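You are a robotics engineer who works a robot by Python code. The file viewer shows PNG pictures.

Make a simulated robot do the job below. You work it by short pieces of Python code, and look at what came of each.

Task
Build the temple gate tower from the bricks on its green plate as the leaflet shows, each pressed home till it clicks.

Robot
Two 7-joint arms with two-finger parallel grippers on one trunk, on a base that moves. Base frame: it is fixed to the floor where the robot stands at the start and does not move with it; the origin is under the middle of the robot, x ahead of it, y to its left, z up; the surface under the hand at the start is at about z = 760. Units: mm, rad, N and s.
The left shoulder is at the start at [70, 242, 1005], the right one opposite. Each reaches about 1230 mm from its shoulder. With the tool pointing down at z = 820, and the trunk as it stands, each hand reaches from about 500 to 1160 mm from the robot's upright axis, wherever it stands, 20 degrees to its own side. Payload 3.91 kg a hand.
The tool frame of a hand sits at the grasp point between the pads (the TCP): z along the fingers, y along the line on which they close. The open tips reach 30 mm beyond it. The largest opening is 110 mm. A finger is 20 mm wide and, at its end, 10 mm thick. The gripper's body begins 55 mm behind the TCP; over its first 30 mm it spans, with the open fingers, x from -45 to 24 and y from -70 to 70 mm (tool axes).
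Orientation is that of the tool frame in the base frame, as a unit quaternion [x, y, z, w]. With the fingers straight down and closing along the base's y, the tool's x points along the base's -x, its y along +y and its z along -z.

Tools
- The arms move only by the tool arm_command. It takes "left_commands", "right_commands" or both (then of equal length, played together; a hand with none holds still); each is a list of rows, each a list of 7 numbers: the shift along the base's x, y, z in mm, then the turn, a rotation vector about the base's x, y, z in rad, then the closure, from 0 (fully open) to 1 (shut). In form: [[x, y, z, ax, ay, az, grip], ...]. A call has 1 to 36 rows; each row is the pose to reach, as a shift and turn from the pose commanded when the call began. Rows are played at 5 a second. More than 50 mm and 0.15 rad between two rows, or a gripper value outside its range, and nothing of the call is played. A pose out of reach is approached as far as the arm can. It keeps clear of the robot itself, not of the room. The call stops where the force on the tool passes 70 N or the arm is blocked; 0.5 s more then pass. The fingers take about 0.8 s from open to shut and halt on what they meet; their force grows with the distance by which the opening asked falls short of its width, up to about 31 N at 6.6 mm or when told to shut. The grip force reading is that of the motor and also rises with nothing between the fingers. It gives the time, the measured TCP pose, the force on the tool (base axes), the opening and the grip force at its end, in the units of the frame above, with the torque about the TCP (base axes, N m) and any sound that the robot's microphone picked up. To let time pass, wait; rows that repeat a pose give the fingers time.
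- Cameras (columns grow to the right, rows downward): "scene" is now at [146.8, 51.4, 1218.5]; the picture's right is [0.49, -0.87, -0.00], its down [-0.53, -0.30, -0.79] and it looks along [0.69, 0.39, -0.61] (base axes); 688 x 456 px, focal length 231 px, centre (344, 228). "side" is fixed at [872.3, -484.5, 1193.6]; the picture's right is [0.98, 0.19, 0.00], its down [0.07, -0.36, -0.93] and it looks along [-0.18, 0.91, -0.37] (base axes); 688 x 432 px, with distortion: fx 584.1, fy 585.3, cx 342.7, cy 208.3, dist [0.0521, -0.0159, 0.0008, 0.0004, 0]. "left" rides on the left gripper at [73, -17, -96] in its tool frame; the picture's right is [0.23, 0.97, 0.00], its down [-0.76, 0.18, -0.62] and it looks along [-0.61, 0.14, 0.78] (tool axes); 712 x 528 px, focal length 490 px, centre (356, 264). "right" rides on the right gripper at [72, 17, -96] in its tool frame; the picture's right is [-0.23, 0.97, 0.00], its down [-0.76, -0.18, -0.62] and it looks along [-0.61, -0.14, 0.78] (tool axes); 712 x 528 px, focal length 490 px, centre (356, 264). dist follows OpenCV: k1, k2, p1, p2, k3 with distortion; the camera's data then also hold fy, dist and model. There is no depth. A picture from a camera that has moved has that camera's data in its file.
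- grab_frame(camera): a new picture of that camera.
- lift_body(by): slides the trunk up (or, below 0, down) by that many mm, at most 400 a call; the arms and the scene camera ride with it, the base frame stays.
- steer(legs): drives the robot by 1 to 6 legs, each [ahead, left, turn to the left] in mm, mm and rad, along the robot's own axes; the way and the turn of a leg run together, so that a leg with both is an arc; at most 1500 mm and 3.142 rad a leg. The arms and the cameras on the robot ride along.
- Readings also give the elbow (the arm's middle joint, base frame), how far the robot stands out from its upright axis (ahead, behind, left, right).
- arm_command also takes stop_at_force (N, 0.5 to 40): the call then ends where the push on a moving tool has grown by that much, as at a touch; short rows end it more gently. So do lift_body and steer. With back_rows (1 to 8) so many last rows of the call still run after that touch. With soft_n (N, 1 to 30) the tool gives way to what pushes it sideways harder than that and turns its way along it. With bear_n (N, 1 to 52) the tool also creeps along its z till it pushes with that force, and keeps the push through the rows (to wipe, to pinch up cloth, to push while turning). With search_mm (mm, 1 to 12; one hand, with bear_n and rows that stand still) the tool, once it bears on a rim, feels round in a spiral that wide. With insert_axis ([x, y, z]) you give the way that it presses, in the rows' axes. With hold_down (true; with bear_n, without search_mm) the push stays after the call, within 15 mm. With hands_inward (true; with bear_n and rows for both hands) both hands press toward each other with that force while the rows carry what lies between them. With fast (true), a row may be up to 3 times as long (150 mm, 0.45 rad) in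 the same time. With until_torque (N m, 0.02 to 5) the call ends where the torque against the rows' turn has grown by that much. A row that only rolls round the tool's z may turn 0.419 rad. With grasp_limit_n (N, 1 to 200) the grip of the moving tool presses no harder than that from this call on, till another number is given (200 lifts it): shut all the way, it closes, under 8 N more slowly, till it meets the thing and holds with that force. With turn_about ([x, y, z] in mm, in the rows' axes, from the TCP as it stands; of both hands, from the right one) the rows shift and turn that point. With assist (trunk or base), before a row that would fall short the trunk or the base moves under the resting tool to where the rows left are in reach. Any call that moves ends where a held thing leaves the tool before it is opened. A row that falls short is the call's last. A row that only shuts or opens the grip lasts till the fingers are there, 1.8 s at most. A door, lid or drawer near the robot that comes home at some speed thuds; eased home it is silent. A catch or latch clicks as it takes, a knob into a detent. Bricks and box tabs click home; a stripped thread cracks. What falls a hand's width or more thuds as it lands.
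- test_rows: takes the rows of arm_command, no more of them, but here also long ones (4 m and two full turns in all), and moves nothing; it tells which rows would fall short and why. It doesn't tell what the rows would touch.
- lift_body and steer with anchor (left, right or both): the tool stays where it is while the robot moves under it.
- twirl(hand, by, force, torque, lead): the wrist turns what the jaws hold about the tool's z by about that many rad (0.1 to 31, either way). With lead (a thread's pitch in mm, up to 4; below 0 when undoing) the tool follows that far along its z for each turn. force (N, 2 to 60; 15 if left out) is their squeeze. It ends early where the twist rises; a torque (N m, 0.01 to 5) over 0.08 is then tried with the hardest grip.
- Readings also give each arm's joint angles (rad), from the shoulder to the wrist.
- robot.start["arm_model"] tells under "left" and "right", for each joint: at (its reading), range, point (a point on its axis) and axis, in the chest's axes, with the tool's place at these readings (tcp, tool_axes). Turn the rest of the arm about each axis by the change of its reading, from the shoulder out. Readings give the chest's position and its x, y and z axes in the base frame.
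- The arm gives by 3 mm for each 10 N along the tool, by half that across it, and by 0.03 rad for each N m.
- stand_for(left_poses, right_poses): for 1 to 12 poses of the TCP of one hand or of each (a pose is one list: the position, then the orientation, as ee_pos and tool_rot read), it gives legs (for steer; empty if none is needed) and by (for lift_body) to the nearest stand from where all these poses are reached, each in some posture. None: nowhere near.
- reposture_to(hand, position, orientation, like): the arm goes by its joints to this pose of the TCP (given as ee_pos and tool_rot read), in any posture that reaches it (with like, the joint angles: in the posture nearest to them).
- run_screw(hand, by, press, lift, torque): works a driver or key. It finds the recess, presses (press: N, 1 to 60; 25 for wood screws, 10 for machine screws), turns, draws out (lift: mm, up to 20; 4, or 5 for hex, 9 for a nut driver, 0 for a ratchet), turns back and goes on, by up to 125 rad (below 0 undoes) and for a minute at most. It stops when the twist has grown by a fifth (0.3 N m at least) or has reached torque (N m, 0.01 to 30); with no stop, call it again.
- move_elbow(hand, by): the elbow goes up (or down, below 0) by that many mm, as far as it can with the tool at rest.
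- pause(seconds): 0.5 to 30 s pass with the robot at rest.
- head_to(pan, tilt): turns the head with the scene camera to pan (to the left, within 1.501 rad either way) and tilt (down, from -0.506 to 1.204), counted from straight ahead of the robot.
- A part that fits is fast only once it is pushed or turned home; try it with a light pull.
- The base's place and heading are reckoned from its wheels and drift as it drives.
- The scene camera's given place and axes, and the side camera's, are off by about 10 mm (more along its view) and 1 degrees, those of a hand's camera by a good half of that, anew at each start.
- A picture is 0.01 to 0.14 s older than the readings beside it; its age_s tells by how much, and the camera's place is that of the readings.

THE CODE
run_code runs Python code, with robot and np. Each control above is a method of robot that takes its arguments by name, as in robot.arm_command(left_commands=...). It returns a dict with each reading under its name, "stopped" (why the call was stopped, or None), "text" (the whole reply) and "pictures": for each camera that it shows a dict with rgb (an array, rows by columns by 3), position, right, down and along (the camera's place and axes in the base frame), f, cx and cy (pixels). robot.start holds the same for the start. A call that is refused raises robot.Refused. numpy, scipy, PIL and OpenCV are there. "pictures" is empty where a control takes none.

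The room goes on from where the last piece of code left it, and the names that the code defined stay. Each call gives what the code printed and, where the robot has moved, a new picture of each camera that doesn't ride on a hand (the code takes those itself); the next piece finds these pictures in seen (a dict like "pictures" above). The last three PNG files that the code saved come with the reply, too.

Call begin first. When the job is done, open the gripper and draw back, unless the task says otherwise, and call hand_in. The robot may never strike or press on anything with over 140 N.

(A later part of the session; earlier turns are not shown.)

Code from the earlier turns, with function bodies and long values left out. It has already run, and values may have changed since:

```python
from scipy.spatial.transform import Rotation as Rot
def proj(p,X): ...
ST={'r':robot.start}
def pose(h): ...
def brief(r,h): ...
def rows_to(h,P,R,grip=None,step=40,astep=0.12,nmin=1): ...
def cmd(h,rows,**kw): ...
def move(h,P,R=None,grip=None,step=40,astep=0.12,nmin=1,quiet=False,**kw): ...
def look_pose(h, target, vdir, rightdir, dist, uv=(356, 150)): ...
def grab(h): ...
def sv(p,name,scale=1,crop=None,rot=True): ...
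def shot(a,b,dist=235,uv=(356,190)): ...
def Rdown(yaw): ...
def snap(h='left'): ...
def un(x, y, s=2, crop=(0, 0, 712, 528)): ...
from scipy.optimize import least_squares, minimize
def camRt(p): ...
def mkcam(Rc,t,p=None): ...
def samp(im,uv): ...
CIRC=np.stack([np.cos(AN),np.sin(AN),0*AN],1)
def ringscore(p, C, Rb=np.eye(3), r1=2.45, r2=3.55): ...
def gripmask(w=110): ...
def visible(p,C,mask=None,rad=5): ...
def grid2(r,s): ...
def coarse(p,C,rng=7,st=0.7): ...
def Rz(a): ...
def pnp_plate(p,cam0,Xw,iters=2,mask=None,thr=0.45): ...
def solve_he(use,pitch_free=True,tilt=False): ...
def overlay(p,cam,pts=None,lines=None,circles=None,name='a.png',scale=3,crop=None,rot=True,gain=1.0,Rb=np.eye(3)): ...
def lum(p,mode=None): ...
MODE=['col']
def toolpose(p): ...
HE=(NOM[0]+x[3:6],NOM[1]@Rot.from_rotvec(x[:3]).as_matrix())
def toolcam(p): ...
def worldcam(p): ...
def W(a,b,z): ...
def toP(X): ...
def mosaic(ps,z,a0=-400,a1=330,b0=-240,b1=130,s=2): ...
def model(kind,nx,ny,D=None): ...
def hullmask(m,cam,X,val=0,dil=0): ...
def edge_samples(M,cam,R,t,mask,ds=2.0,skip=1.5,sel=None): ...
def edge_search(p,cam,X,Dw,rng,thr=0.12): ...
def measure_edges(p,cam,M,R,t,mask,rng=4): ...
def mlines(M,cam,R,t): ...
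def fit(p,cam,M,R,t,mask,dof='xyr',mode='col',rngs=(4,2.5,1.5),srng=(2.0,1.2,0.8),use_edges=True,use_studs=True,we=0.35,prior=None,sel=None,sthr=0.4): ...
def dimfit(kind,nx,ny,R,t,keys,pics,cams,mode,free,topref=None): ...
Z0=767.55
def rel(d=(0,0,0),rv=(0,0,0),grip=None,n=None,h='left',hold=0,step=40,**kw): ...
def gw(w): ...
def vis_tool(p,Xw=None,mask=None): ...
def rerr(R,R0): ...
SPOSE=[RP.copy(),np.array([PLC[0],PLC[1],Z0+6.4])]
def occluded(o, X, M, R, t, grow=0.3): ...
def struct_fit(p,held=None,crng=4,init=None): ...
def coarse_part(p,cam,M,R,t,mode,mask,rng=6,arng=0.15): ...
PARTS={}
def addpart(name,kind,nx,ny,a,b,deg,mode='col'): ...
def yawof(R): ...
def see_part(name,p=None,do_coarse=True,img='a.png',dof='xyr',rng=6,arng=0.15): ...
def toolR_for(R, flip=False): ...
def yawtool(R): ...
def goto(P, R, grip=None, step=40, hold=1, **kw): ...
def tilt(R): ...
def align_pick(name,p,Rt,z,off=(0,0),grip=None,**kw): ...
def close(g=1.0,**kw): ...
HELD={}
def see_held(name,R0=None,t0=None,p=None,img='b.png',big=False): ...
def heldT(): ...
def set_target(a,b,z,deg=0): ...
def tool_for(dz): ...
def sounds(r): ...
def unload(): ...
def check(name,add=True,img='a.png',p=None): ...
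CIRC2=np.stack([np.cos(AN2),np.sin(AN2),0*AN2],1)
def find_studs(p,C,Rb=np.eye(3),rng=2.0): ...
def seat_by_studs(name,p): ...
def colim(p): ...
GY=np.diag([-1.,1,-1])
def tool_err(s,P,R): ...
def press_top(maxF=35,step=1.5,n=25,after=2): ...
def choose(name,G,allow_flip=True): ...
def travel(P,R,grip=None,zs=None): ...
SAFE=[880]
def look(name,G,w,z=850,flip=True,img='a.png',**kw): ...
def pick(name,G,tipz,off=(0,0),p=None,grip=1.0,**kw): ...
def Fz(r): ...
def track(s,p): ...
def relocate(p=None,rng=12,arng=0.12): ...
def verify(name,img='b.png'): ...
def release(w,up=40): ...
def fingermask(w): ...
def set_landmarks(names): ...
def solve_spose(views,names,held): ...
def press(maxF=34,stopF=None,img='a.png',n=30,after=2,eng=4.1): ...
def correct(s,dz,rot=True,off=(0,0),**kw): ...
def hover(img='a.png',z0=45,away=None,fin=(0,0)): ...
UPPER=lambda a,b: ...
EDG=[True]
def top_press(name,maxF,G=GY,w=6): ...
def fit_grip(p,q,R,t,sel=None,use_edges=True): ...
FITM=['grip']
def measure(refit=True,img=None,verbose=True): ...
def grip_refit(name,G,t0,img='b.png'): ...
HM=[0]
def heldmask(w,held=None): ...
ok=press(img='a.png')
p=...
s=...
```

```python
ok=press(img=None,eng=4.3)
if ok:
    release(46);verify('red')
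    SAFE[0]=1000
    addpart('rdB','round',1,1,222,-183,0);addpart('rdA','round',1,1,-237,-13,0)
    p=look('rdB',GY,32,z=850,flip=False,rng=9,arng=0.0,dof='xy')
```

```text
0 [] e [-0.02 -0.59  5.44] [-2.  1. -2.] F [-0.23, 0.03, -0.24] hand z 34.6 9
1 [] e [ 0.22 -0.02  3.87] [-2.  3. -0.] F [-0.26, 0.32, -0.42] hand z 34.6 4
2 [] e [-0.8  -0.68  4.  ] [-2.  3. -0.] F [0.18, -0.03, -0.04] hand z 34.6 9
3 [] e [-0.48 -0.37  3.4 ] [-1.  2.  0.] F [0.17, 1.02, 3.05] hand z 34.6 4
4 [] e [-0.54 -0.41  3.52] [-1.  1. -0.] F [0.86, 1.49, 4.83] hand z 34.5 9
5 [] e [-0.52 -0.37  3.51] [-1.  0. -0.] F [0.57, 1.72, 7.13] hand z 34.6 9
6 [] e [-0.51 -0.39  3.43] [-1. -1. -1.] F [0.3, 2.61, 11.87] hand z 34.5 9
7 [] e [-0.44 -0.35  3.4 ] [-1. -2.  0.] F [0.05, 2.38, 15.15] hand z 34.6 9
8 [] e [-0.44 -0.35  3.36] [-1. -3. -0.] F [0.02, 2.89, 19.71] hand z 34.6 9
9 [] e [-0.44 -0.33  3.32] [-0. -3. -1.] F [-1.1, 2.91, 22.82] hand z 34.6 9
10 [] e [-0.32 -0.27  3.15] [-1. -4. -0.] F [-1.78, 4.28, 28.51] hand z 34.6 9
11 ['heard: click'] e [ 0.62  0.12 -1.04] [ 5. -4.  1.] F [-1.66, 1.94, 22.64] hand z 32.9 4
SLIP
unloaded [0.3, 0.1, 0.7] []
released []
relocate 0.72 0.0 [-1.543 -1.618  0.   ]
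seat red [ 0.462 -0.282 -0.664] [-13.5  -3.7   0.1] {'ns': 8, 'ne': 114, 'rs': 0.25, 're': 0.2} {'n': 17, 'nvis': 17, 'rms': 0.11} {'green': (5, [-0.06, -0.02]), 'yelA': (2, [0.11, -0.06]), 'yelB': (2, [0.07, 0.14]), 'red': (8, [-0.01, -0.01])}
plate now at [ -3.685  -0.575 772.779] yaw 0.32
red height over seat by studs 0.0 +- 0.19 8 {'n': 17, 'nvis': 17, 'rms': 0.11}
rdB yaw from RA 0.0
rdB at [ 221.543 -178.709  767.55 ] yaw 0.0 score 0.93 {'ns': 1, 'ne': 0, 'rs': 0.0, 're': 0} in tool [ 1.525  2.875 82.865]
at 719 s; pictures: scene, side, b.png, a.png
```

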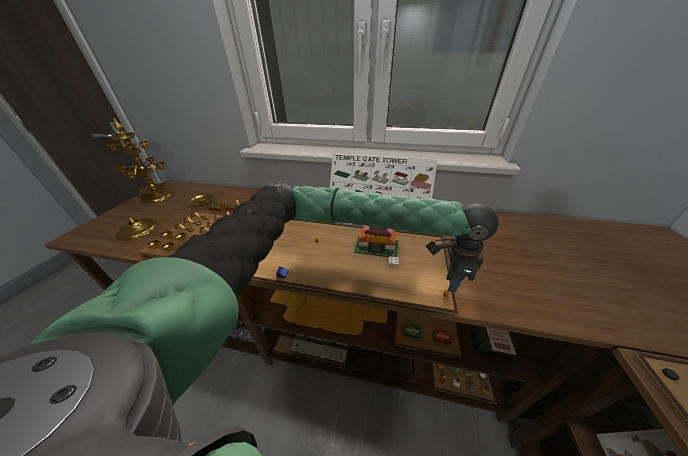

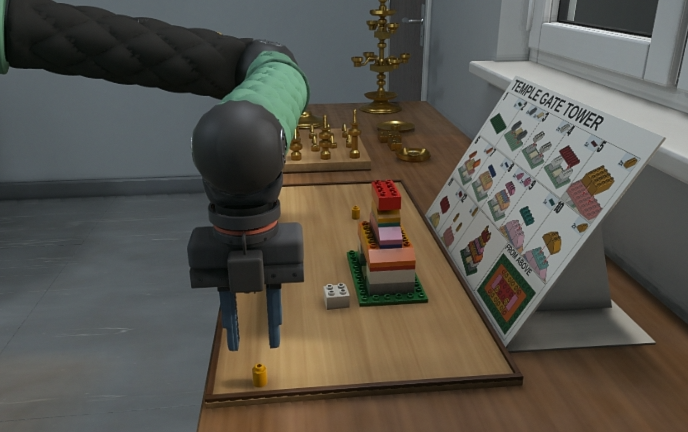

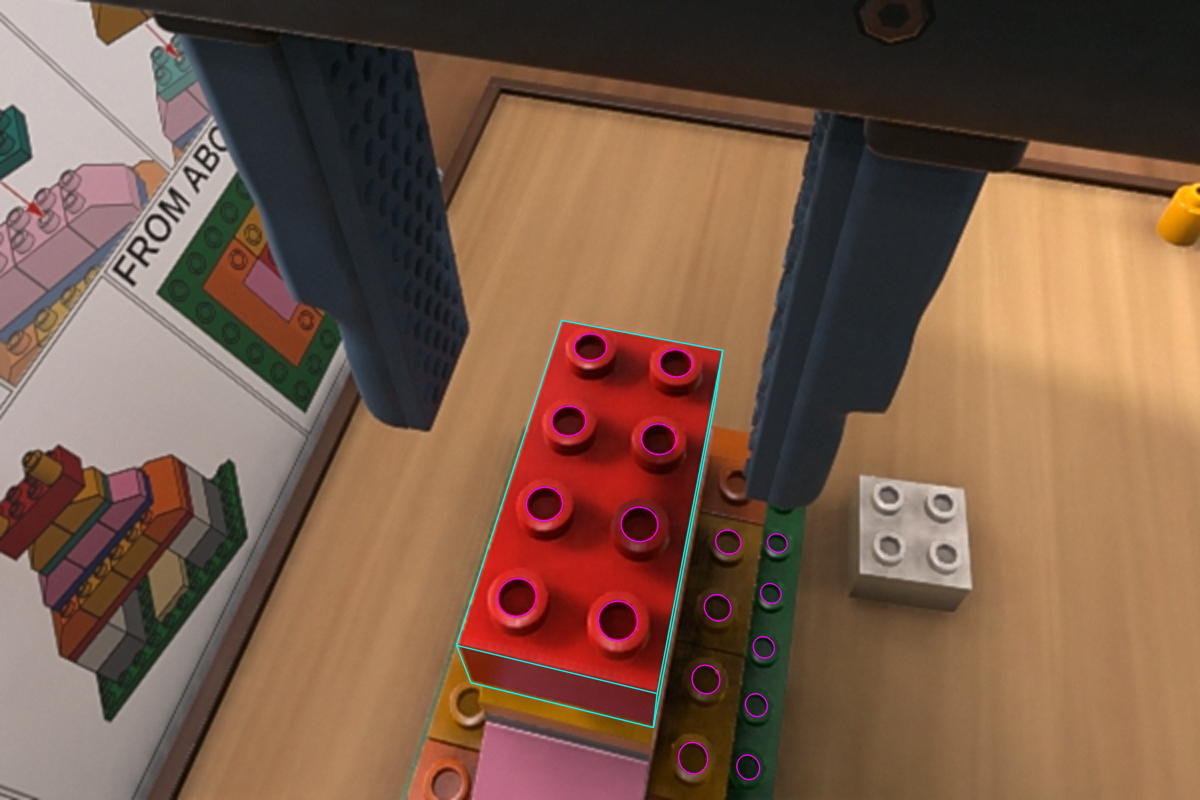

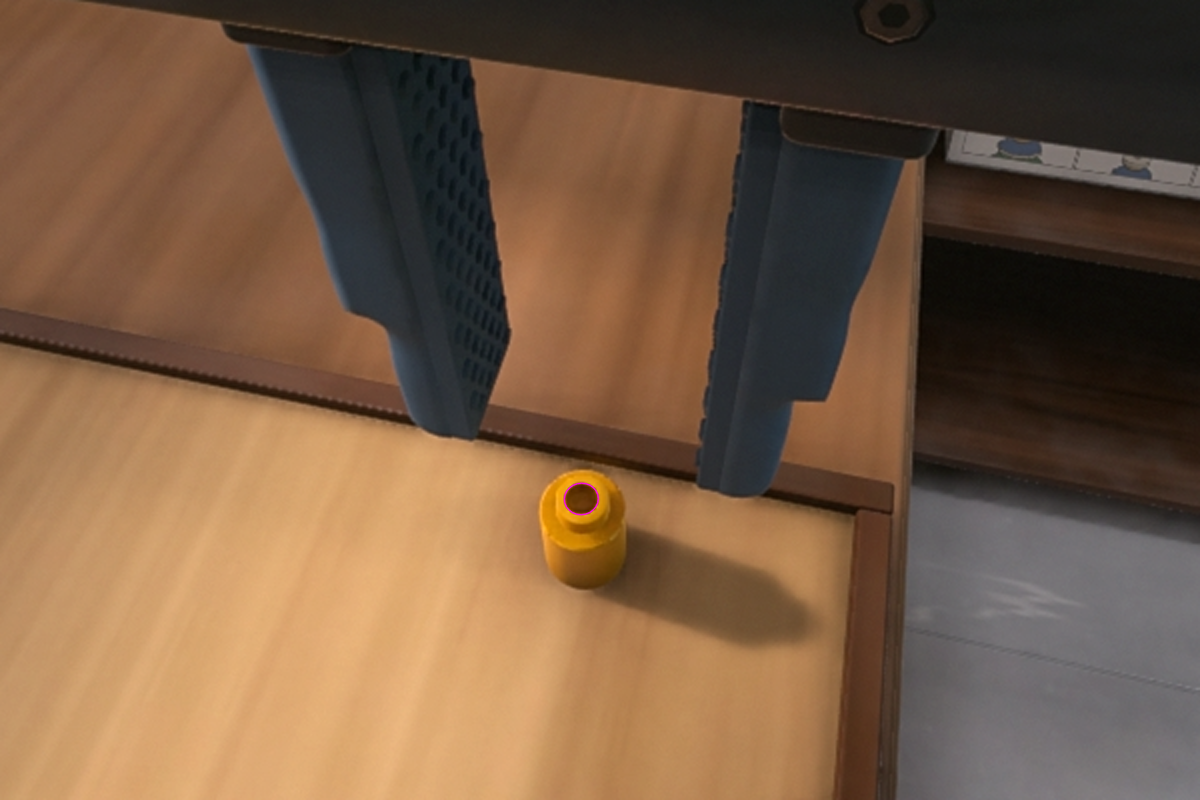

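```python
def round_lines(R,t):
    c=np.r_[CIRC2,CIRC2[:1]]
    return [(c*7.8+[0,0,z])@R.T+t for z in(0,19.2)]
def fit_round(p,z,x0=0,y0=-0.35):
    cam=toolcam(p);MODE[0]='col';lum(p);c2=mkcam(*camRt(cam),p);R=GY.T;c=np.array([[x0,y0,z-23.7]])
    F,sc=find_studs(c2,c,R,3.0);F,sc=find_studs(c2,F,R,1.0)
    return R,F[0]+[0,0,23.7],sc[0]
def pick_round(name,p,tipz=7.0):
    q=PARTS[name];Rt=q['R']@GY
    align_pick(name,p,Rt,Z0+23.7+36)
    p=see_part(name,do_coarse=False,dof='xy',img=None)
    r=align_pick(name,p,Rt,Z0+30+tipz,step=10,stop_at_force=4)
    if r['stopped']: rel((0,0,25));return False
    p=snap();z=toolpose(p)[0][2]-Z0;R,t,sc=fit_round(p,z);print('before closing',t,sc)
    if abs(t[1]+0.35)>0.6 or abs(t[0])>1.0:
        rel(Rt@np.array([t[0],t[1]+0.35,0]),hold=2);p=snap();z=0.5*(z+toolpose(p)[0][2]-Z0);R,t,sc=fit_round(p,z);print('recentred',t,sc)
    r=cmd('left',[[0,0,0,0,0,0,gw(x)] for x in(26,22,18.5,15,12,8,0,0)]);print(r['left_grip_width'],r['left_grip_force'])
    z=0.5*(z+toolpose(snap())[0][2]-Z0)
    rel((0,0,20),step=7);r=rel((0,0,45),step=20,hold=2);print(r['left_grip_width'],sounds(r))
    p=snap();R,t,sc=fit_round(p,z);print('held',t,sc);HELD.update(name=name,M=q['M'],R=R,t=t)
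    overlay(p,toolcam(p),lines=round_lines(R,t),circles=q['M']['studs']@R.T+t,Rb=R,name='b.png',scale=7,crop=(290,120,450,260),gain=1.4)
    return True
ok=pick_round('rdB',p)
```

```text
rdB at [ 221.543 -178.709  767.55 ] yaw 0.0 score None {'ns': 0, 'ne': 0, 'rs': 0, 're': 0} in tool [-0.334  0.366 58.929]
before closing [-1.763  1.65  35.776] 0.24530608313503807
recentred [-2.299  3.379 36.27 ] 0.3694131559752951
14.5 30.9
14.5 []
held [ 0.051  0.454 36.912] 0.5406664507630455
at 726 s; pictures: scene, side, b.png
```

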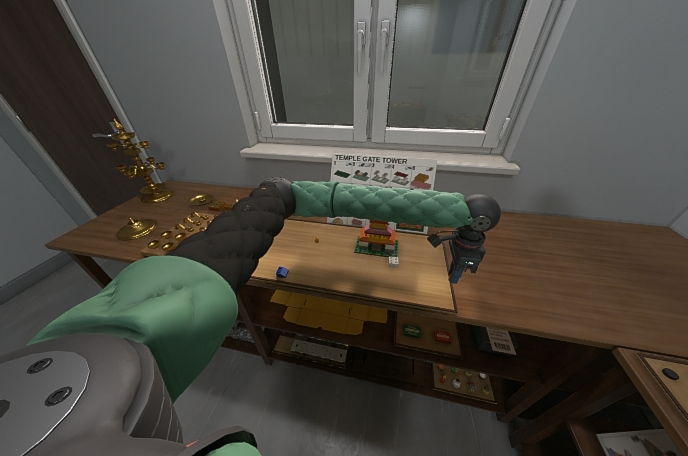

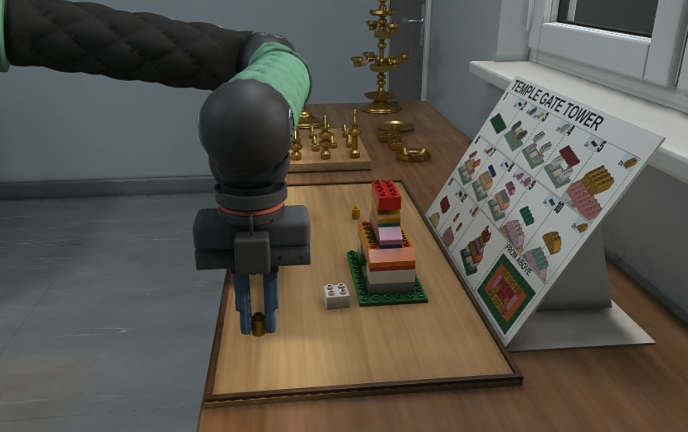

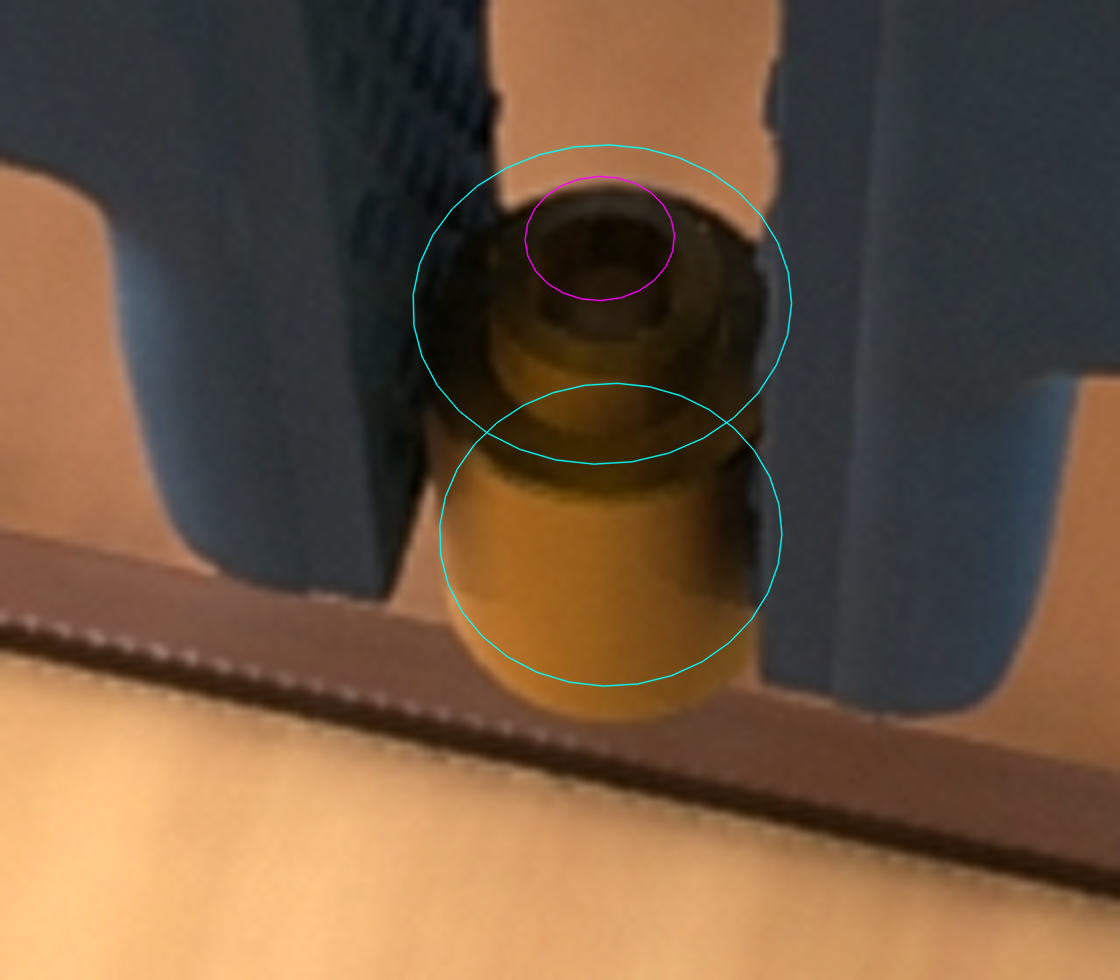

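```python
def fit_round2(p,t0,tilt0=0.0,rngs=(6,3,1.5),zp=0.5,rad=7.8):
    cam=toolcam(p);x=np.array([t0[0],t0[2],tilt0,t0[1]])
    mk=lambda x:(Rot.from_rotvec([0,x[2],0]).as_matrix()@GY.T,np.array([x[0],x[3],x[1]]))
    # part -x faces the camera
    arcs=[(np.radians(np.arange(125,236,5)),0),(np.radians(np.arange(150,211,5)),19.2),(np.radians(np.arange(-38,31,4)),19.2)]
    Pm=np.concatenate([np.c_[rad*np.cos(a),rad*np.sin(a),0*a+z] for a,z in arcs]);Dm=np.concatenate([np.c_[-np.sin(a),np.cos(a),0*a] for a,z in arcs])
    for rng in rngs:
        R,t=mk(x);q,n,ok=edge_search(p,cam,Pm@R.T+t,Dm@R.T,rng)
        def f(x):
            R,t=mk(x);return np.r_[((proj(cam,Pm[ok]@R.T+t)-q[ok])*n[ok]).sum(1)*0.3,(x[1]-t0[2])*0.15/zp,x[2]*3,(x[3]+0.35)*0.5]
        o=least_squares(f,x,loss='soft_l1',f_scale=0.2);x=o.x
    R,t=mk(x);print('round fit',t,'tilt',round(x[2],3),int(ok.sum()),'res',round(float(np.median(abs(o.fun[:-3]))/0.3),2))
    return R,t
p=snap();R,t=fit_round2(p,[1.9,-0.35,36.9]);HELD.update(R=R,t=t)
overlay(p,toolcam(p),lines=round_lines(R,t),circles=HELD['M']['studs']@R.T+t,Rb=R,name='b.png',scale=7,crop=(290,120,450,260),gain=2)
```

```text
round fit [ 0.493  0.194 39.535] tilt 0.019 54 res 0.11
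at 726 s; pictures: b.png
```

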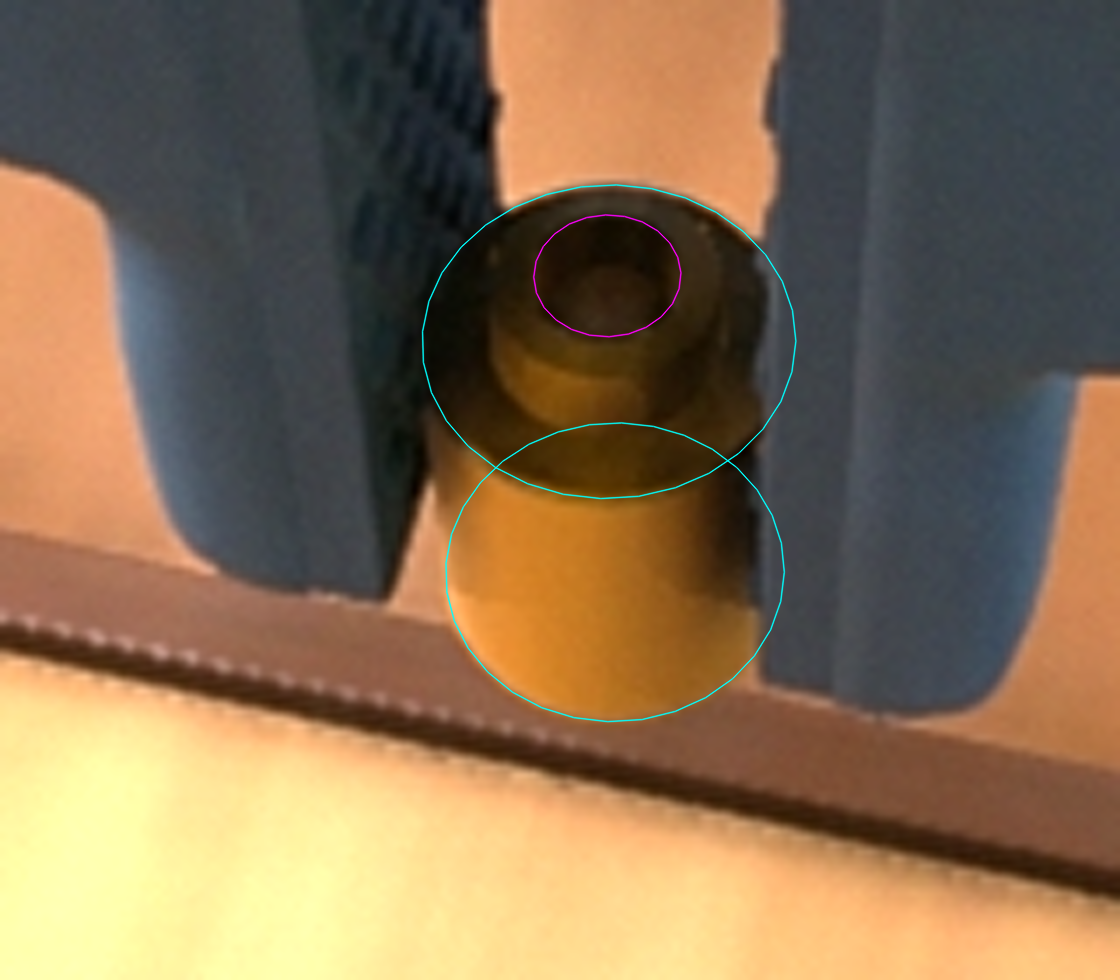

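```python
def fit_round2(p,t0,rngs=(6,3,1.5)):
    cam=toolcam(p);x=np.array([t0[0],7.65,0,t0[1]])
    mk=lambda x:(Rot.from_rotvec([0,x[2],0]).as_matrix()@GY.T,np.array([x[0],x[3],t0[2]]))
    arcs=[(np.radians(np.arange(125,236,5)),0),(np.radians(np.arange(150,211,5)),19.2),(np.radians(np.arange(-38,31,4)),19.2)]
    U=np.concatenate([np.c_[np.cos(a),np.sin(a),0*a] for a,z in arcs]);Zs=np.concatenate([np.c_[0*a,0*a,0*a+z] for a,z in arcs]);Dm=np.c_[-U[:,1],U[:,0],U[:,2]]
    for rng in rngs:
        R,t=mk(x);q,n,ok=edge_search(p,cam,(U*x[1]+Zs)@R.T+t,Dm@R.T,rng)
        def f(x):
            R,t=mk(x);return np.r_[((proj(cam,(U*x[1]+Zs)[ok]@R.T+t)-q[ok])*n[ok]).sum(1)*0.3,(x[1]-7.65)*0.5,x[2]*3,(x[3]+0.35)*0.5]
        o=least_squares(f,x,loss='soft_l1',f_scale=0.2);x=o.x
    R,t=mk(x);print('round fit',t,'r',x[1].round(2),'tilt',round(x[2],3),int(ok.sum()),'res',round(float(np.median(abs(o.fun[:-3]))/0.3),2))
    return R,t
R,t=fit_round2(p,[1.9,-0.35,36.7]);HELD.update(R=Rot.from_rotvec([0,0,0]).as_matrix()@GY.T if abs(R[0,2])<0.03 else R,t=t)
FITM[0]='none'
_hm=heldmask
def heldmask(w,held=None):
    if held is not None and held[0]['kind']=='round':
        m=fingermask(w);M,R,t=held;hullmask(m,mkcam(HE[1],HE[0]),np.concatenate(round_lines(R,t)),0,2);return m
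    return _hm(w,held)
set_target(24,-8,135.5,0)
s=hover();print(s['per'])
R,t=fit_round2(s['p'],HELD['t'],(3,1.5))
overlay(s['p'],toolcam(p),lines=round_lines(HELD['R'],HELD['t']),name='b.png',scale=5,crop=(250,40,490,270),gain=1.6)
```

```text
round fit [ 2.055 -0.233 36.7  ] r 7.55 tilt 0.009 54 res 0.1
err [-0.599 -0.308 46.818] mrad [-4.7 -3.  -2.1] {'n': 11, 'nvis': 13, 'rms': 0.09} | in hand [ 2.055 -0.233 36.7  ] [0. 0. 0.] | F [0.8, 1.0, -0.1] T [0.02, -0.01, 0.0]
err [ 0.466 -0.84  15.436] mrad [-2.8 -3.7 -3.5] {'n': 12, 'nvis': 12, 'rms': 0.12} | in hand [ 2.055 -0.233 36.7  ] [0. 0. 0.] | F [0.4, -0.7, -0.5] T [-0.02, 0.0, 0.05]
err [-0.011  0.857  7.128] mrad [ 4.7 -0.3  5.6] {'n': 11, 'nvis': 12, 'rms': 0.1} | in hand [ 2.055 -0.233 36.7  ] [0. 0. 0.] | F [0.5, -0.5, 0.6] T [0.0, 0.01, -0.03]
err [0.073 0.073 6.031] mrad [4.2 0.3 6.6] {'n': 12, 'nvis': 12, 'rms': 0.1} | in hand [ 2.055 -0.233 36.7  ] [0. 0. 0.] | F [0.2, 0.4, -0.3] T [0.03, -0.02, 0.0]
{'green': (4, [-0.03, -0.04]), 'yelA': (2, [0.04, 0.18]), 'orB': (1, [0.07, 0.11]), 'red': (5, [-0.02, -0.02])}
round fit [ 2.159 -0.284 36.7  ] r 7.53 tilt 0.021 53 res 0.11
at 733 s; pictures: scene, side, a.png, b.png
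```

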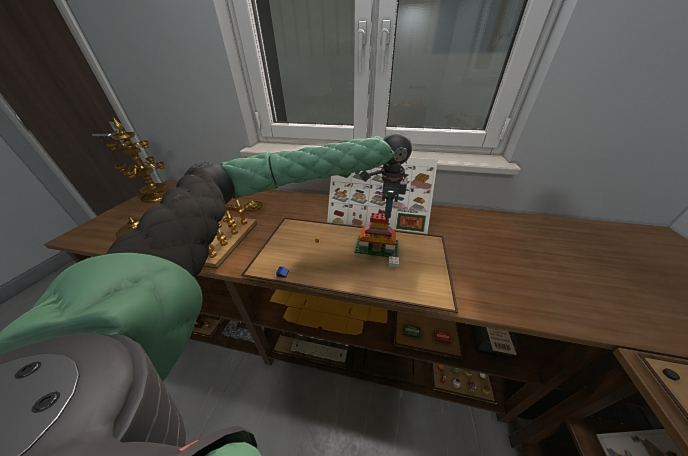

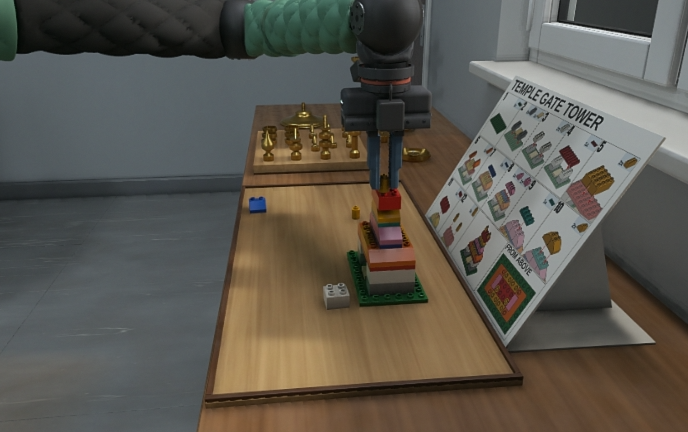

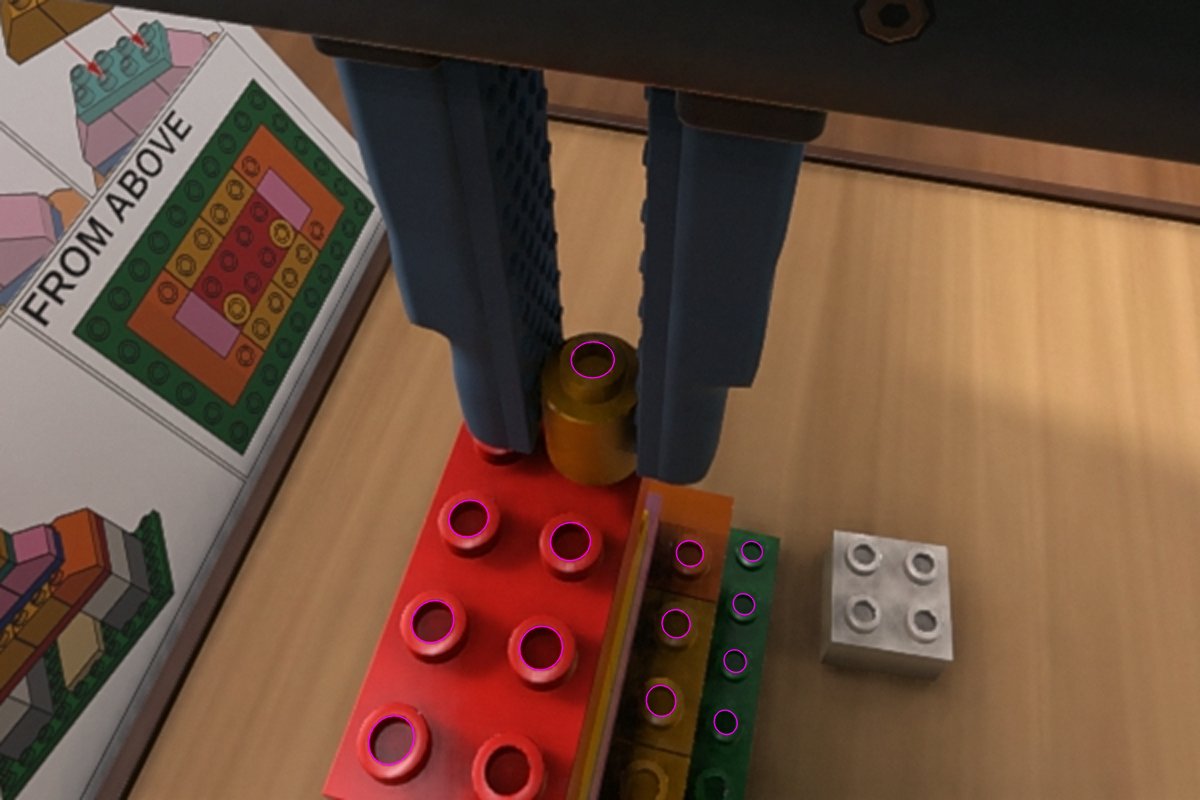

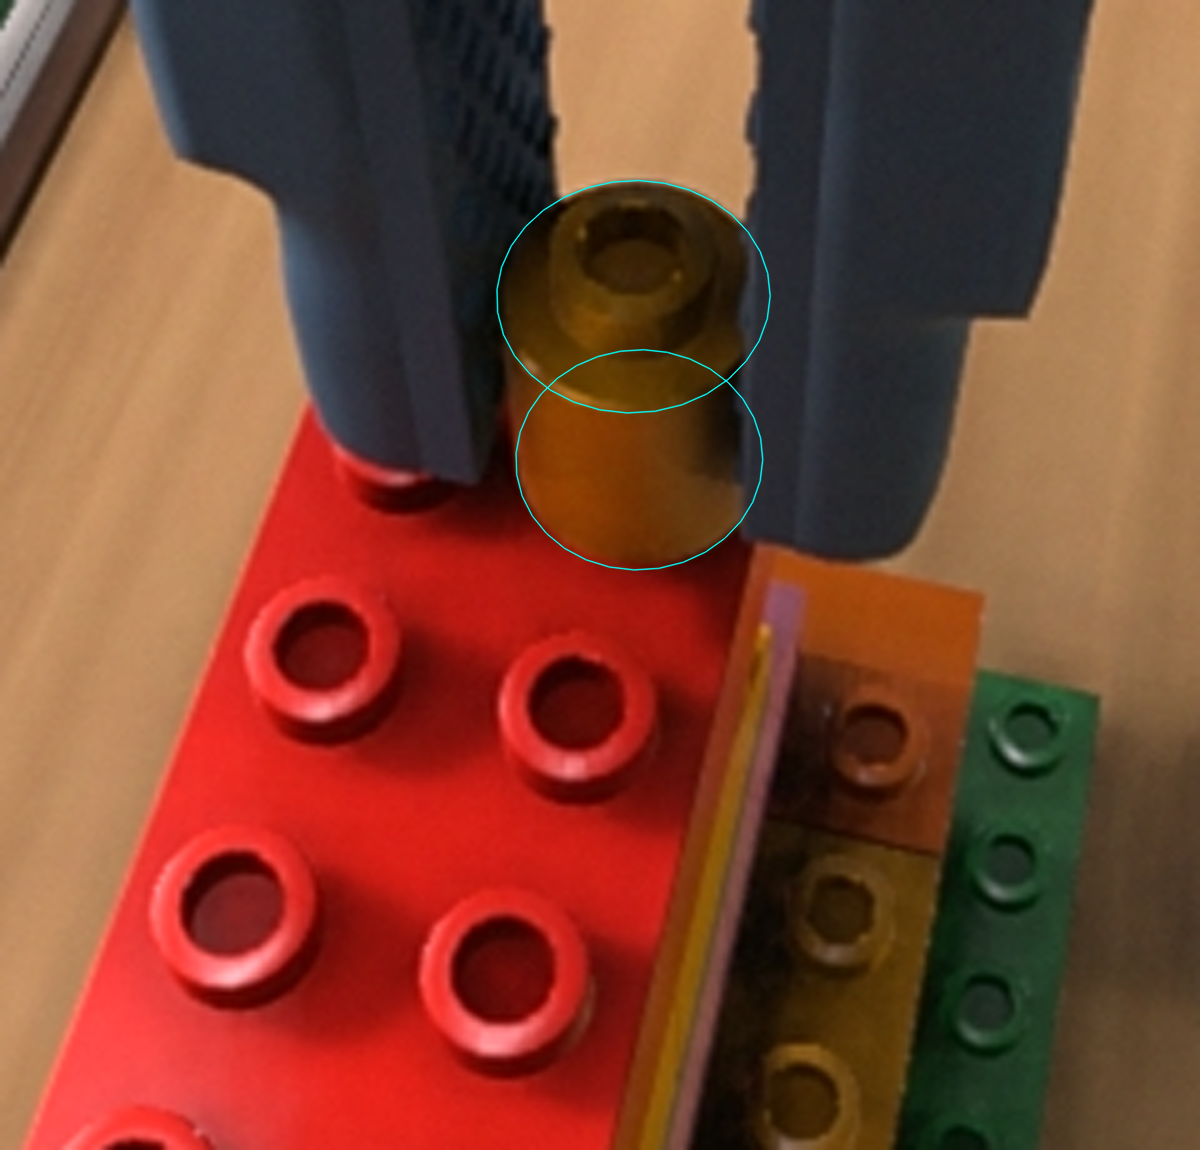

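```python
def press_round(maxF=9):
    clicked=False;s=measure(verbose=False);wait=0
    for i in range(24):
        F=Fz(ST['r']);d=np.array([0,0,-0.7])
        if F<1.2 and s['e'][2]>4.2: d[:2]=-0.5*s['e'][:2]
        if s['e'][2]<0.8 and F>4.5 and wait<3: d[:]=0;wait+=1
        r=rel(SPOSE[0]@d,hold=3);s=measure(verbose=False);F=Fz(r)
        print(i,sounds(r),'e',s['e'].round(2),'F',r.get('left_mean force'),s['info']['n'],s['per'].get('red'))
        if any('click' in x for x in sounds(r)): clicked=True;break
        if F>maxF or r['stopped']: break
    s=measure(img='a.png',verbose=False);fit_round2(s['p'],HELD['t'],(3,1.5))
    return clicked
ok=press_round()
```

```text
0 [] e [-0.23 -0.    5.56] F [0.22, -0.13, 0.06] 12 (5, [-0.01, -0.03])
1 [] e [-0.22 -0.04  5.56] F [-0.2, 0.1, -0.02] 12 (5, [-0.02, -0.01])
2 [] e [-0.5  -0.24  3.94] F [-0.08, -0.4, 0.08] 13 (6, [-0.02, -0.01])
3 [] e [0.09 0.02 3.47] F [-0.08, -0.32, 0.23] 12 (5, [-0.02, -0.01])
4 [] e [0.1  0.05 3.4 ] F [-0.52, 0.31, 0.3] 12 (5, [-0.03, -0.03])
5 [] e [ 0.07 -0.01  2.73] F [0.62, -0.24, 1.83] 12 (5, [-0.02, -0.02])
6 [] e [0.08 0.06 2.68] F [-0.91, -0.17, 3.34] 12 (5, [-0.02, -0.02])
7 [] e [0.13 0.11 1.25] F [-1.62, -0.37, 3.14] 11 (5, [-0.02, -0.02])
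8 [] e [0.14 0.13 1.24] F [-1.36, -0.43, 3.75] 12 (5, [-0.01, -0.02])
9 ['heard: click'] e [ 0.13  0.03 -0.2 ] F [0.92, 0.85, 3.11] 12 (6, [-0.01, -0.01])
round fit [ 1.853 -0.25  36.7  ] r 7.66 tilt -0.01 53 res 0.11
at 742 s; pictures: scene, side, a.png
```

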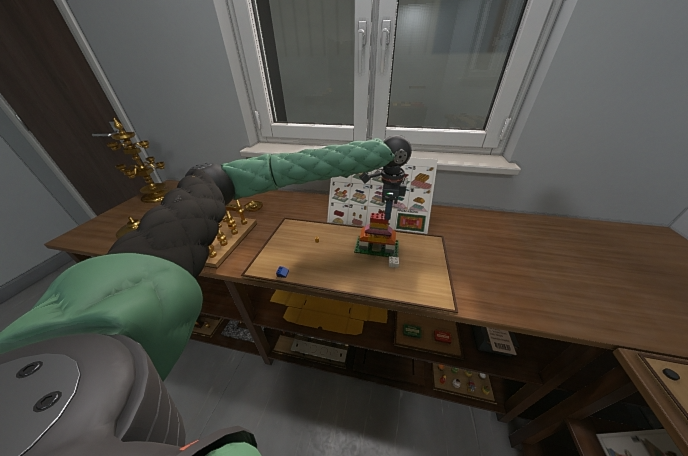

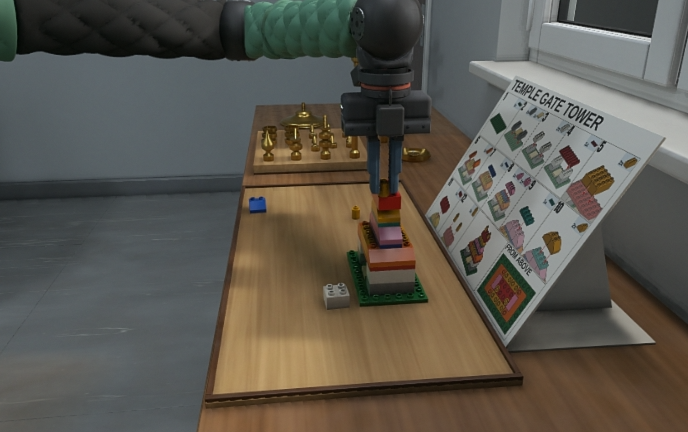

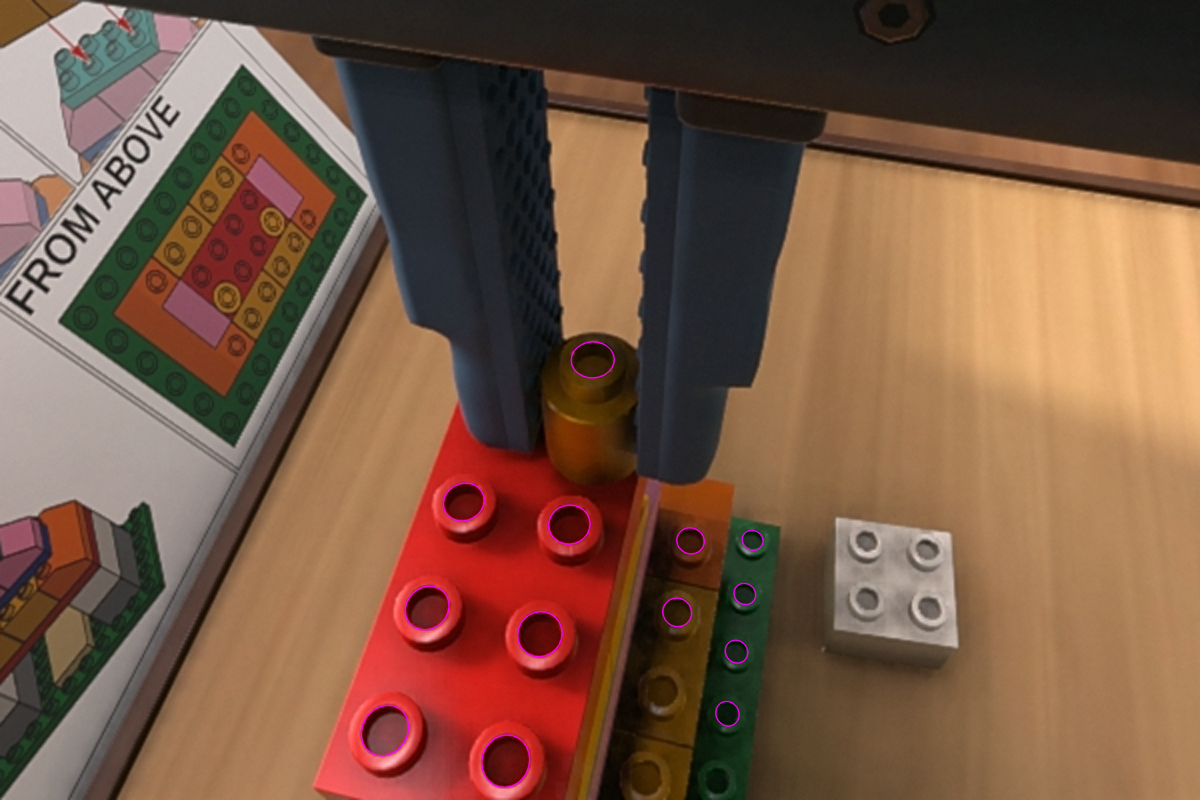

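```python
r=rel((0,0,0.5),hold=2);print(r.get('left_mean force'))
release(32);s=verify('rdB')
SAFE[0]=1005
p=look('rdA',GY,32,z=850,flip=False,rng=9,arng=0.0,dof='xy')
```

```text
[-0.99, 0.14, 1.21]
unloaded [-0.7, 0.8, 0.7] []
released []
relocate 0.61 0.0 [-0.662  1.25   0.   ]
seat rdB [0.007 0.01  0.004] [-0.1  0.  -0. ] {'ns': 1, 'ne': 0, 'rs': 0.0, 're': 0} {'n': 12, 'nvis': 13, 'rms': 0.08} {'green': (4, [-0.03, -0.04]), 'yelA': (1, [0.02, 0.12]), 'orB': (1, [0.07, 0.26]), 'red': (5, [0.0, -0.02]), 'rdB': (1, [-0.03, -0.03])}
plate now at [ -3.648   0.214 771.957] yaw 0.39
rdB height over seat by studs 0.04 +- 0.13 1 {'n': 12, 'nvis': 13, 'rms': 0.08}
rdA yaw from RA 0.0
rdA at [-236.723  -14.283  767.55 ] yaw 0.0 score 0.88 {'ns': 1, 'ne': 0, 'rs': 0.0, 're': 0} in tool [ 0.868 -0.747 83.262]
at 752 s; pictures: scene, side, b.png, a.png
```

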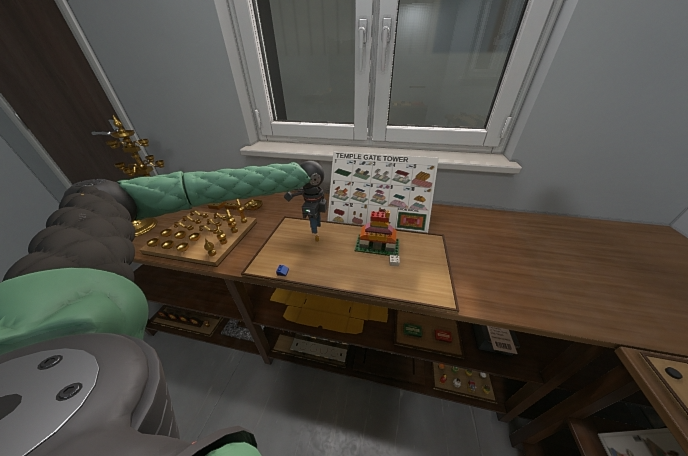

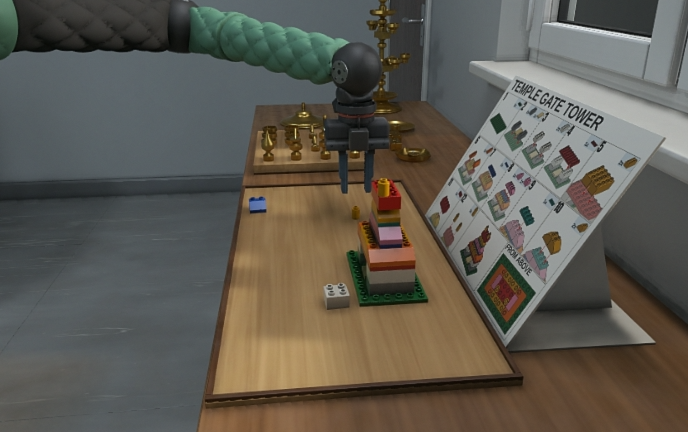

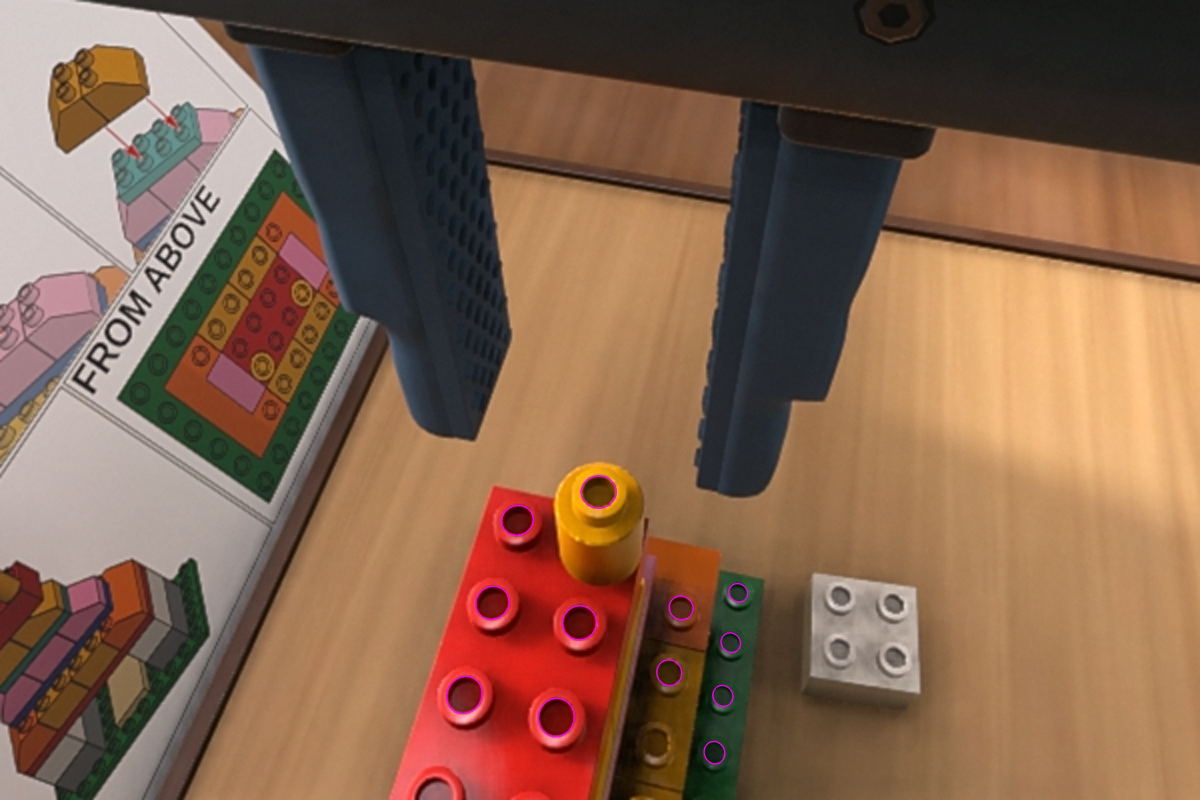

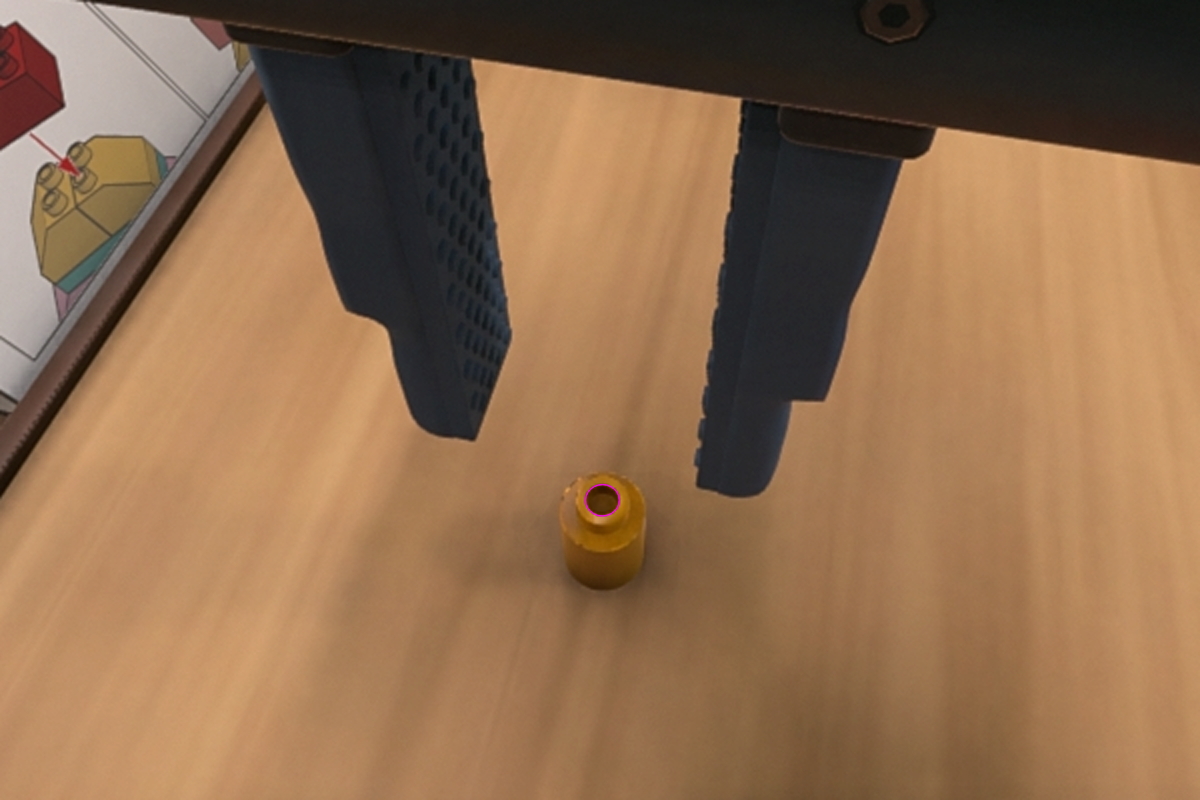

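```python
q=PARTS['rdA'];Rt=q['R']@GY
align_pick('rdA',p,Rt,Z0+23.7+36)
p=see_part('rdA',do_coarse=False,dof='xy',img=None)
r=align_pick('rdA',p,Rt,Z0+37.3,step=10,stop_at_force=4)
if not r['stopped']:
    z1=toolpose(snap())[0][2]-Z0
    r=cmd('left',[[0,0,0,0,0,0,gw(x)] for x in(26,22,18.5,15,12,8,0,0)]);print(r['left_grip_width'],r['left_grip_force'])
    z2=toolpose(snap())[0][2]-Z0;print(z1,z2)
    rel((0,0,20),step=7);r=rel((0,0,45),step=20,hold=2);print(r['left_grip_width'],sounds(r))
    p=snap();R,t=fit_round2(p,[0,-0.3,(z1+z2)/2],(7,4,2,1.5));HELD.update(name='rdA',M=q['M'],R=GY.T if abs(R[0,2])<0.03 else R,t=t)
    overlay(p,toolcam(p),lines=round_lines(R,t),name='c.png',scale=6,crop=(290,120,450,260),gain=1.6)
    set_target(-24,-8,135.5,0)
    s=hover();print(s['per'])
    R,t=fit_round2(s['p'],HELD['t'],(3,1.5))
```

```text
rdA at [-237.245  -13.894  767.55 ] yaw 0.0 score None {'ns': 1, 'ne': 0, 'rs': 0.0, 're': 0} in tool [ 0.184 -1.357 58.587]
14.1 30.4
37.825825318820534 37.778468717838905
14.1 []
round fit [-0.56  -0.347 37.802] r 7.53 tilt 0.001 54 res 0.13
err [ 0.004  0.079 44.422] mrad [-0.6 -2.   5.4] {'n': 13, 'nvis': 14, 'rms': 0.09} | in hand [-0.56  -0.347 37.802] [0. 0. 0.] | F [-0.4, 0.0, 0.3] T [0.01, -0.02, -0.03]
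err [-0.963  0.482 15.67 ] mrad [-3.3  7.9  6.5] {'n': 13, 'nvis': 13, 'rms': 0.11} | in hand [-0.56  -0.347 37.802] [0. 0. 0.] | F [-0.4, 0.3, -0.2] T [0.02, -0.01, 0.01]
err [-0.464 -0.861  7.066] mrad [-1.8  0.2 -2.5] {'n': 12, 'nvis': 12, 'rms': 0.12} | in hand [-0.56  -0.347 37.802] [0. 0. 0.] | F [0.4, -0.5, 1.3] T [-0.03, 0.0, -0.02]
err [0.536 0.489 6.5  ] mrad [-2.9  0.8 -2.2] {'n': 12, 'nvis': 12, 'rms': 0.13} | in hand [-0.56  -0.347 37.802] [0. 0. 0.] | F [0.0, 0.1, -0.4] T [-0.03, 0.03, -0.04]
err [-0.664 -0.407  5.329] mrad [-1.1 -0.7 -3.2] {'n': 11, 'nvis': 12, 'rms': 0.1} | in hand [-0.56  -0.347 37.802] [0. 0. 0.] | F [-0.5, 0.4, 0.1] T [-0.01, 0.03, 0.0]
err [0.536 0.495 5.889] mrad [-4.  -0.  -2.5] {'n': 12, 'nvis': 12, 'rms': 0.16} | in hand [-0.56  -0.347 37.802] [0. 0. 0.] | F [0.2, 0.1, 0.7] T [-0.05, 0.0, -0.02]
{'green': (8, [-0.02, -0.01]), 'yelB': (2, [0.37, 0.02]), 'orA': (2, [-0.12, 0.06])}
round fit [-0.327 -0.202 37.802] r 7.49 tilt 0.014 53 res 0.19
at 768 s; pictures: scene, side, c.png, a.png
```

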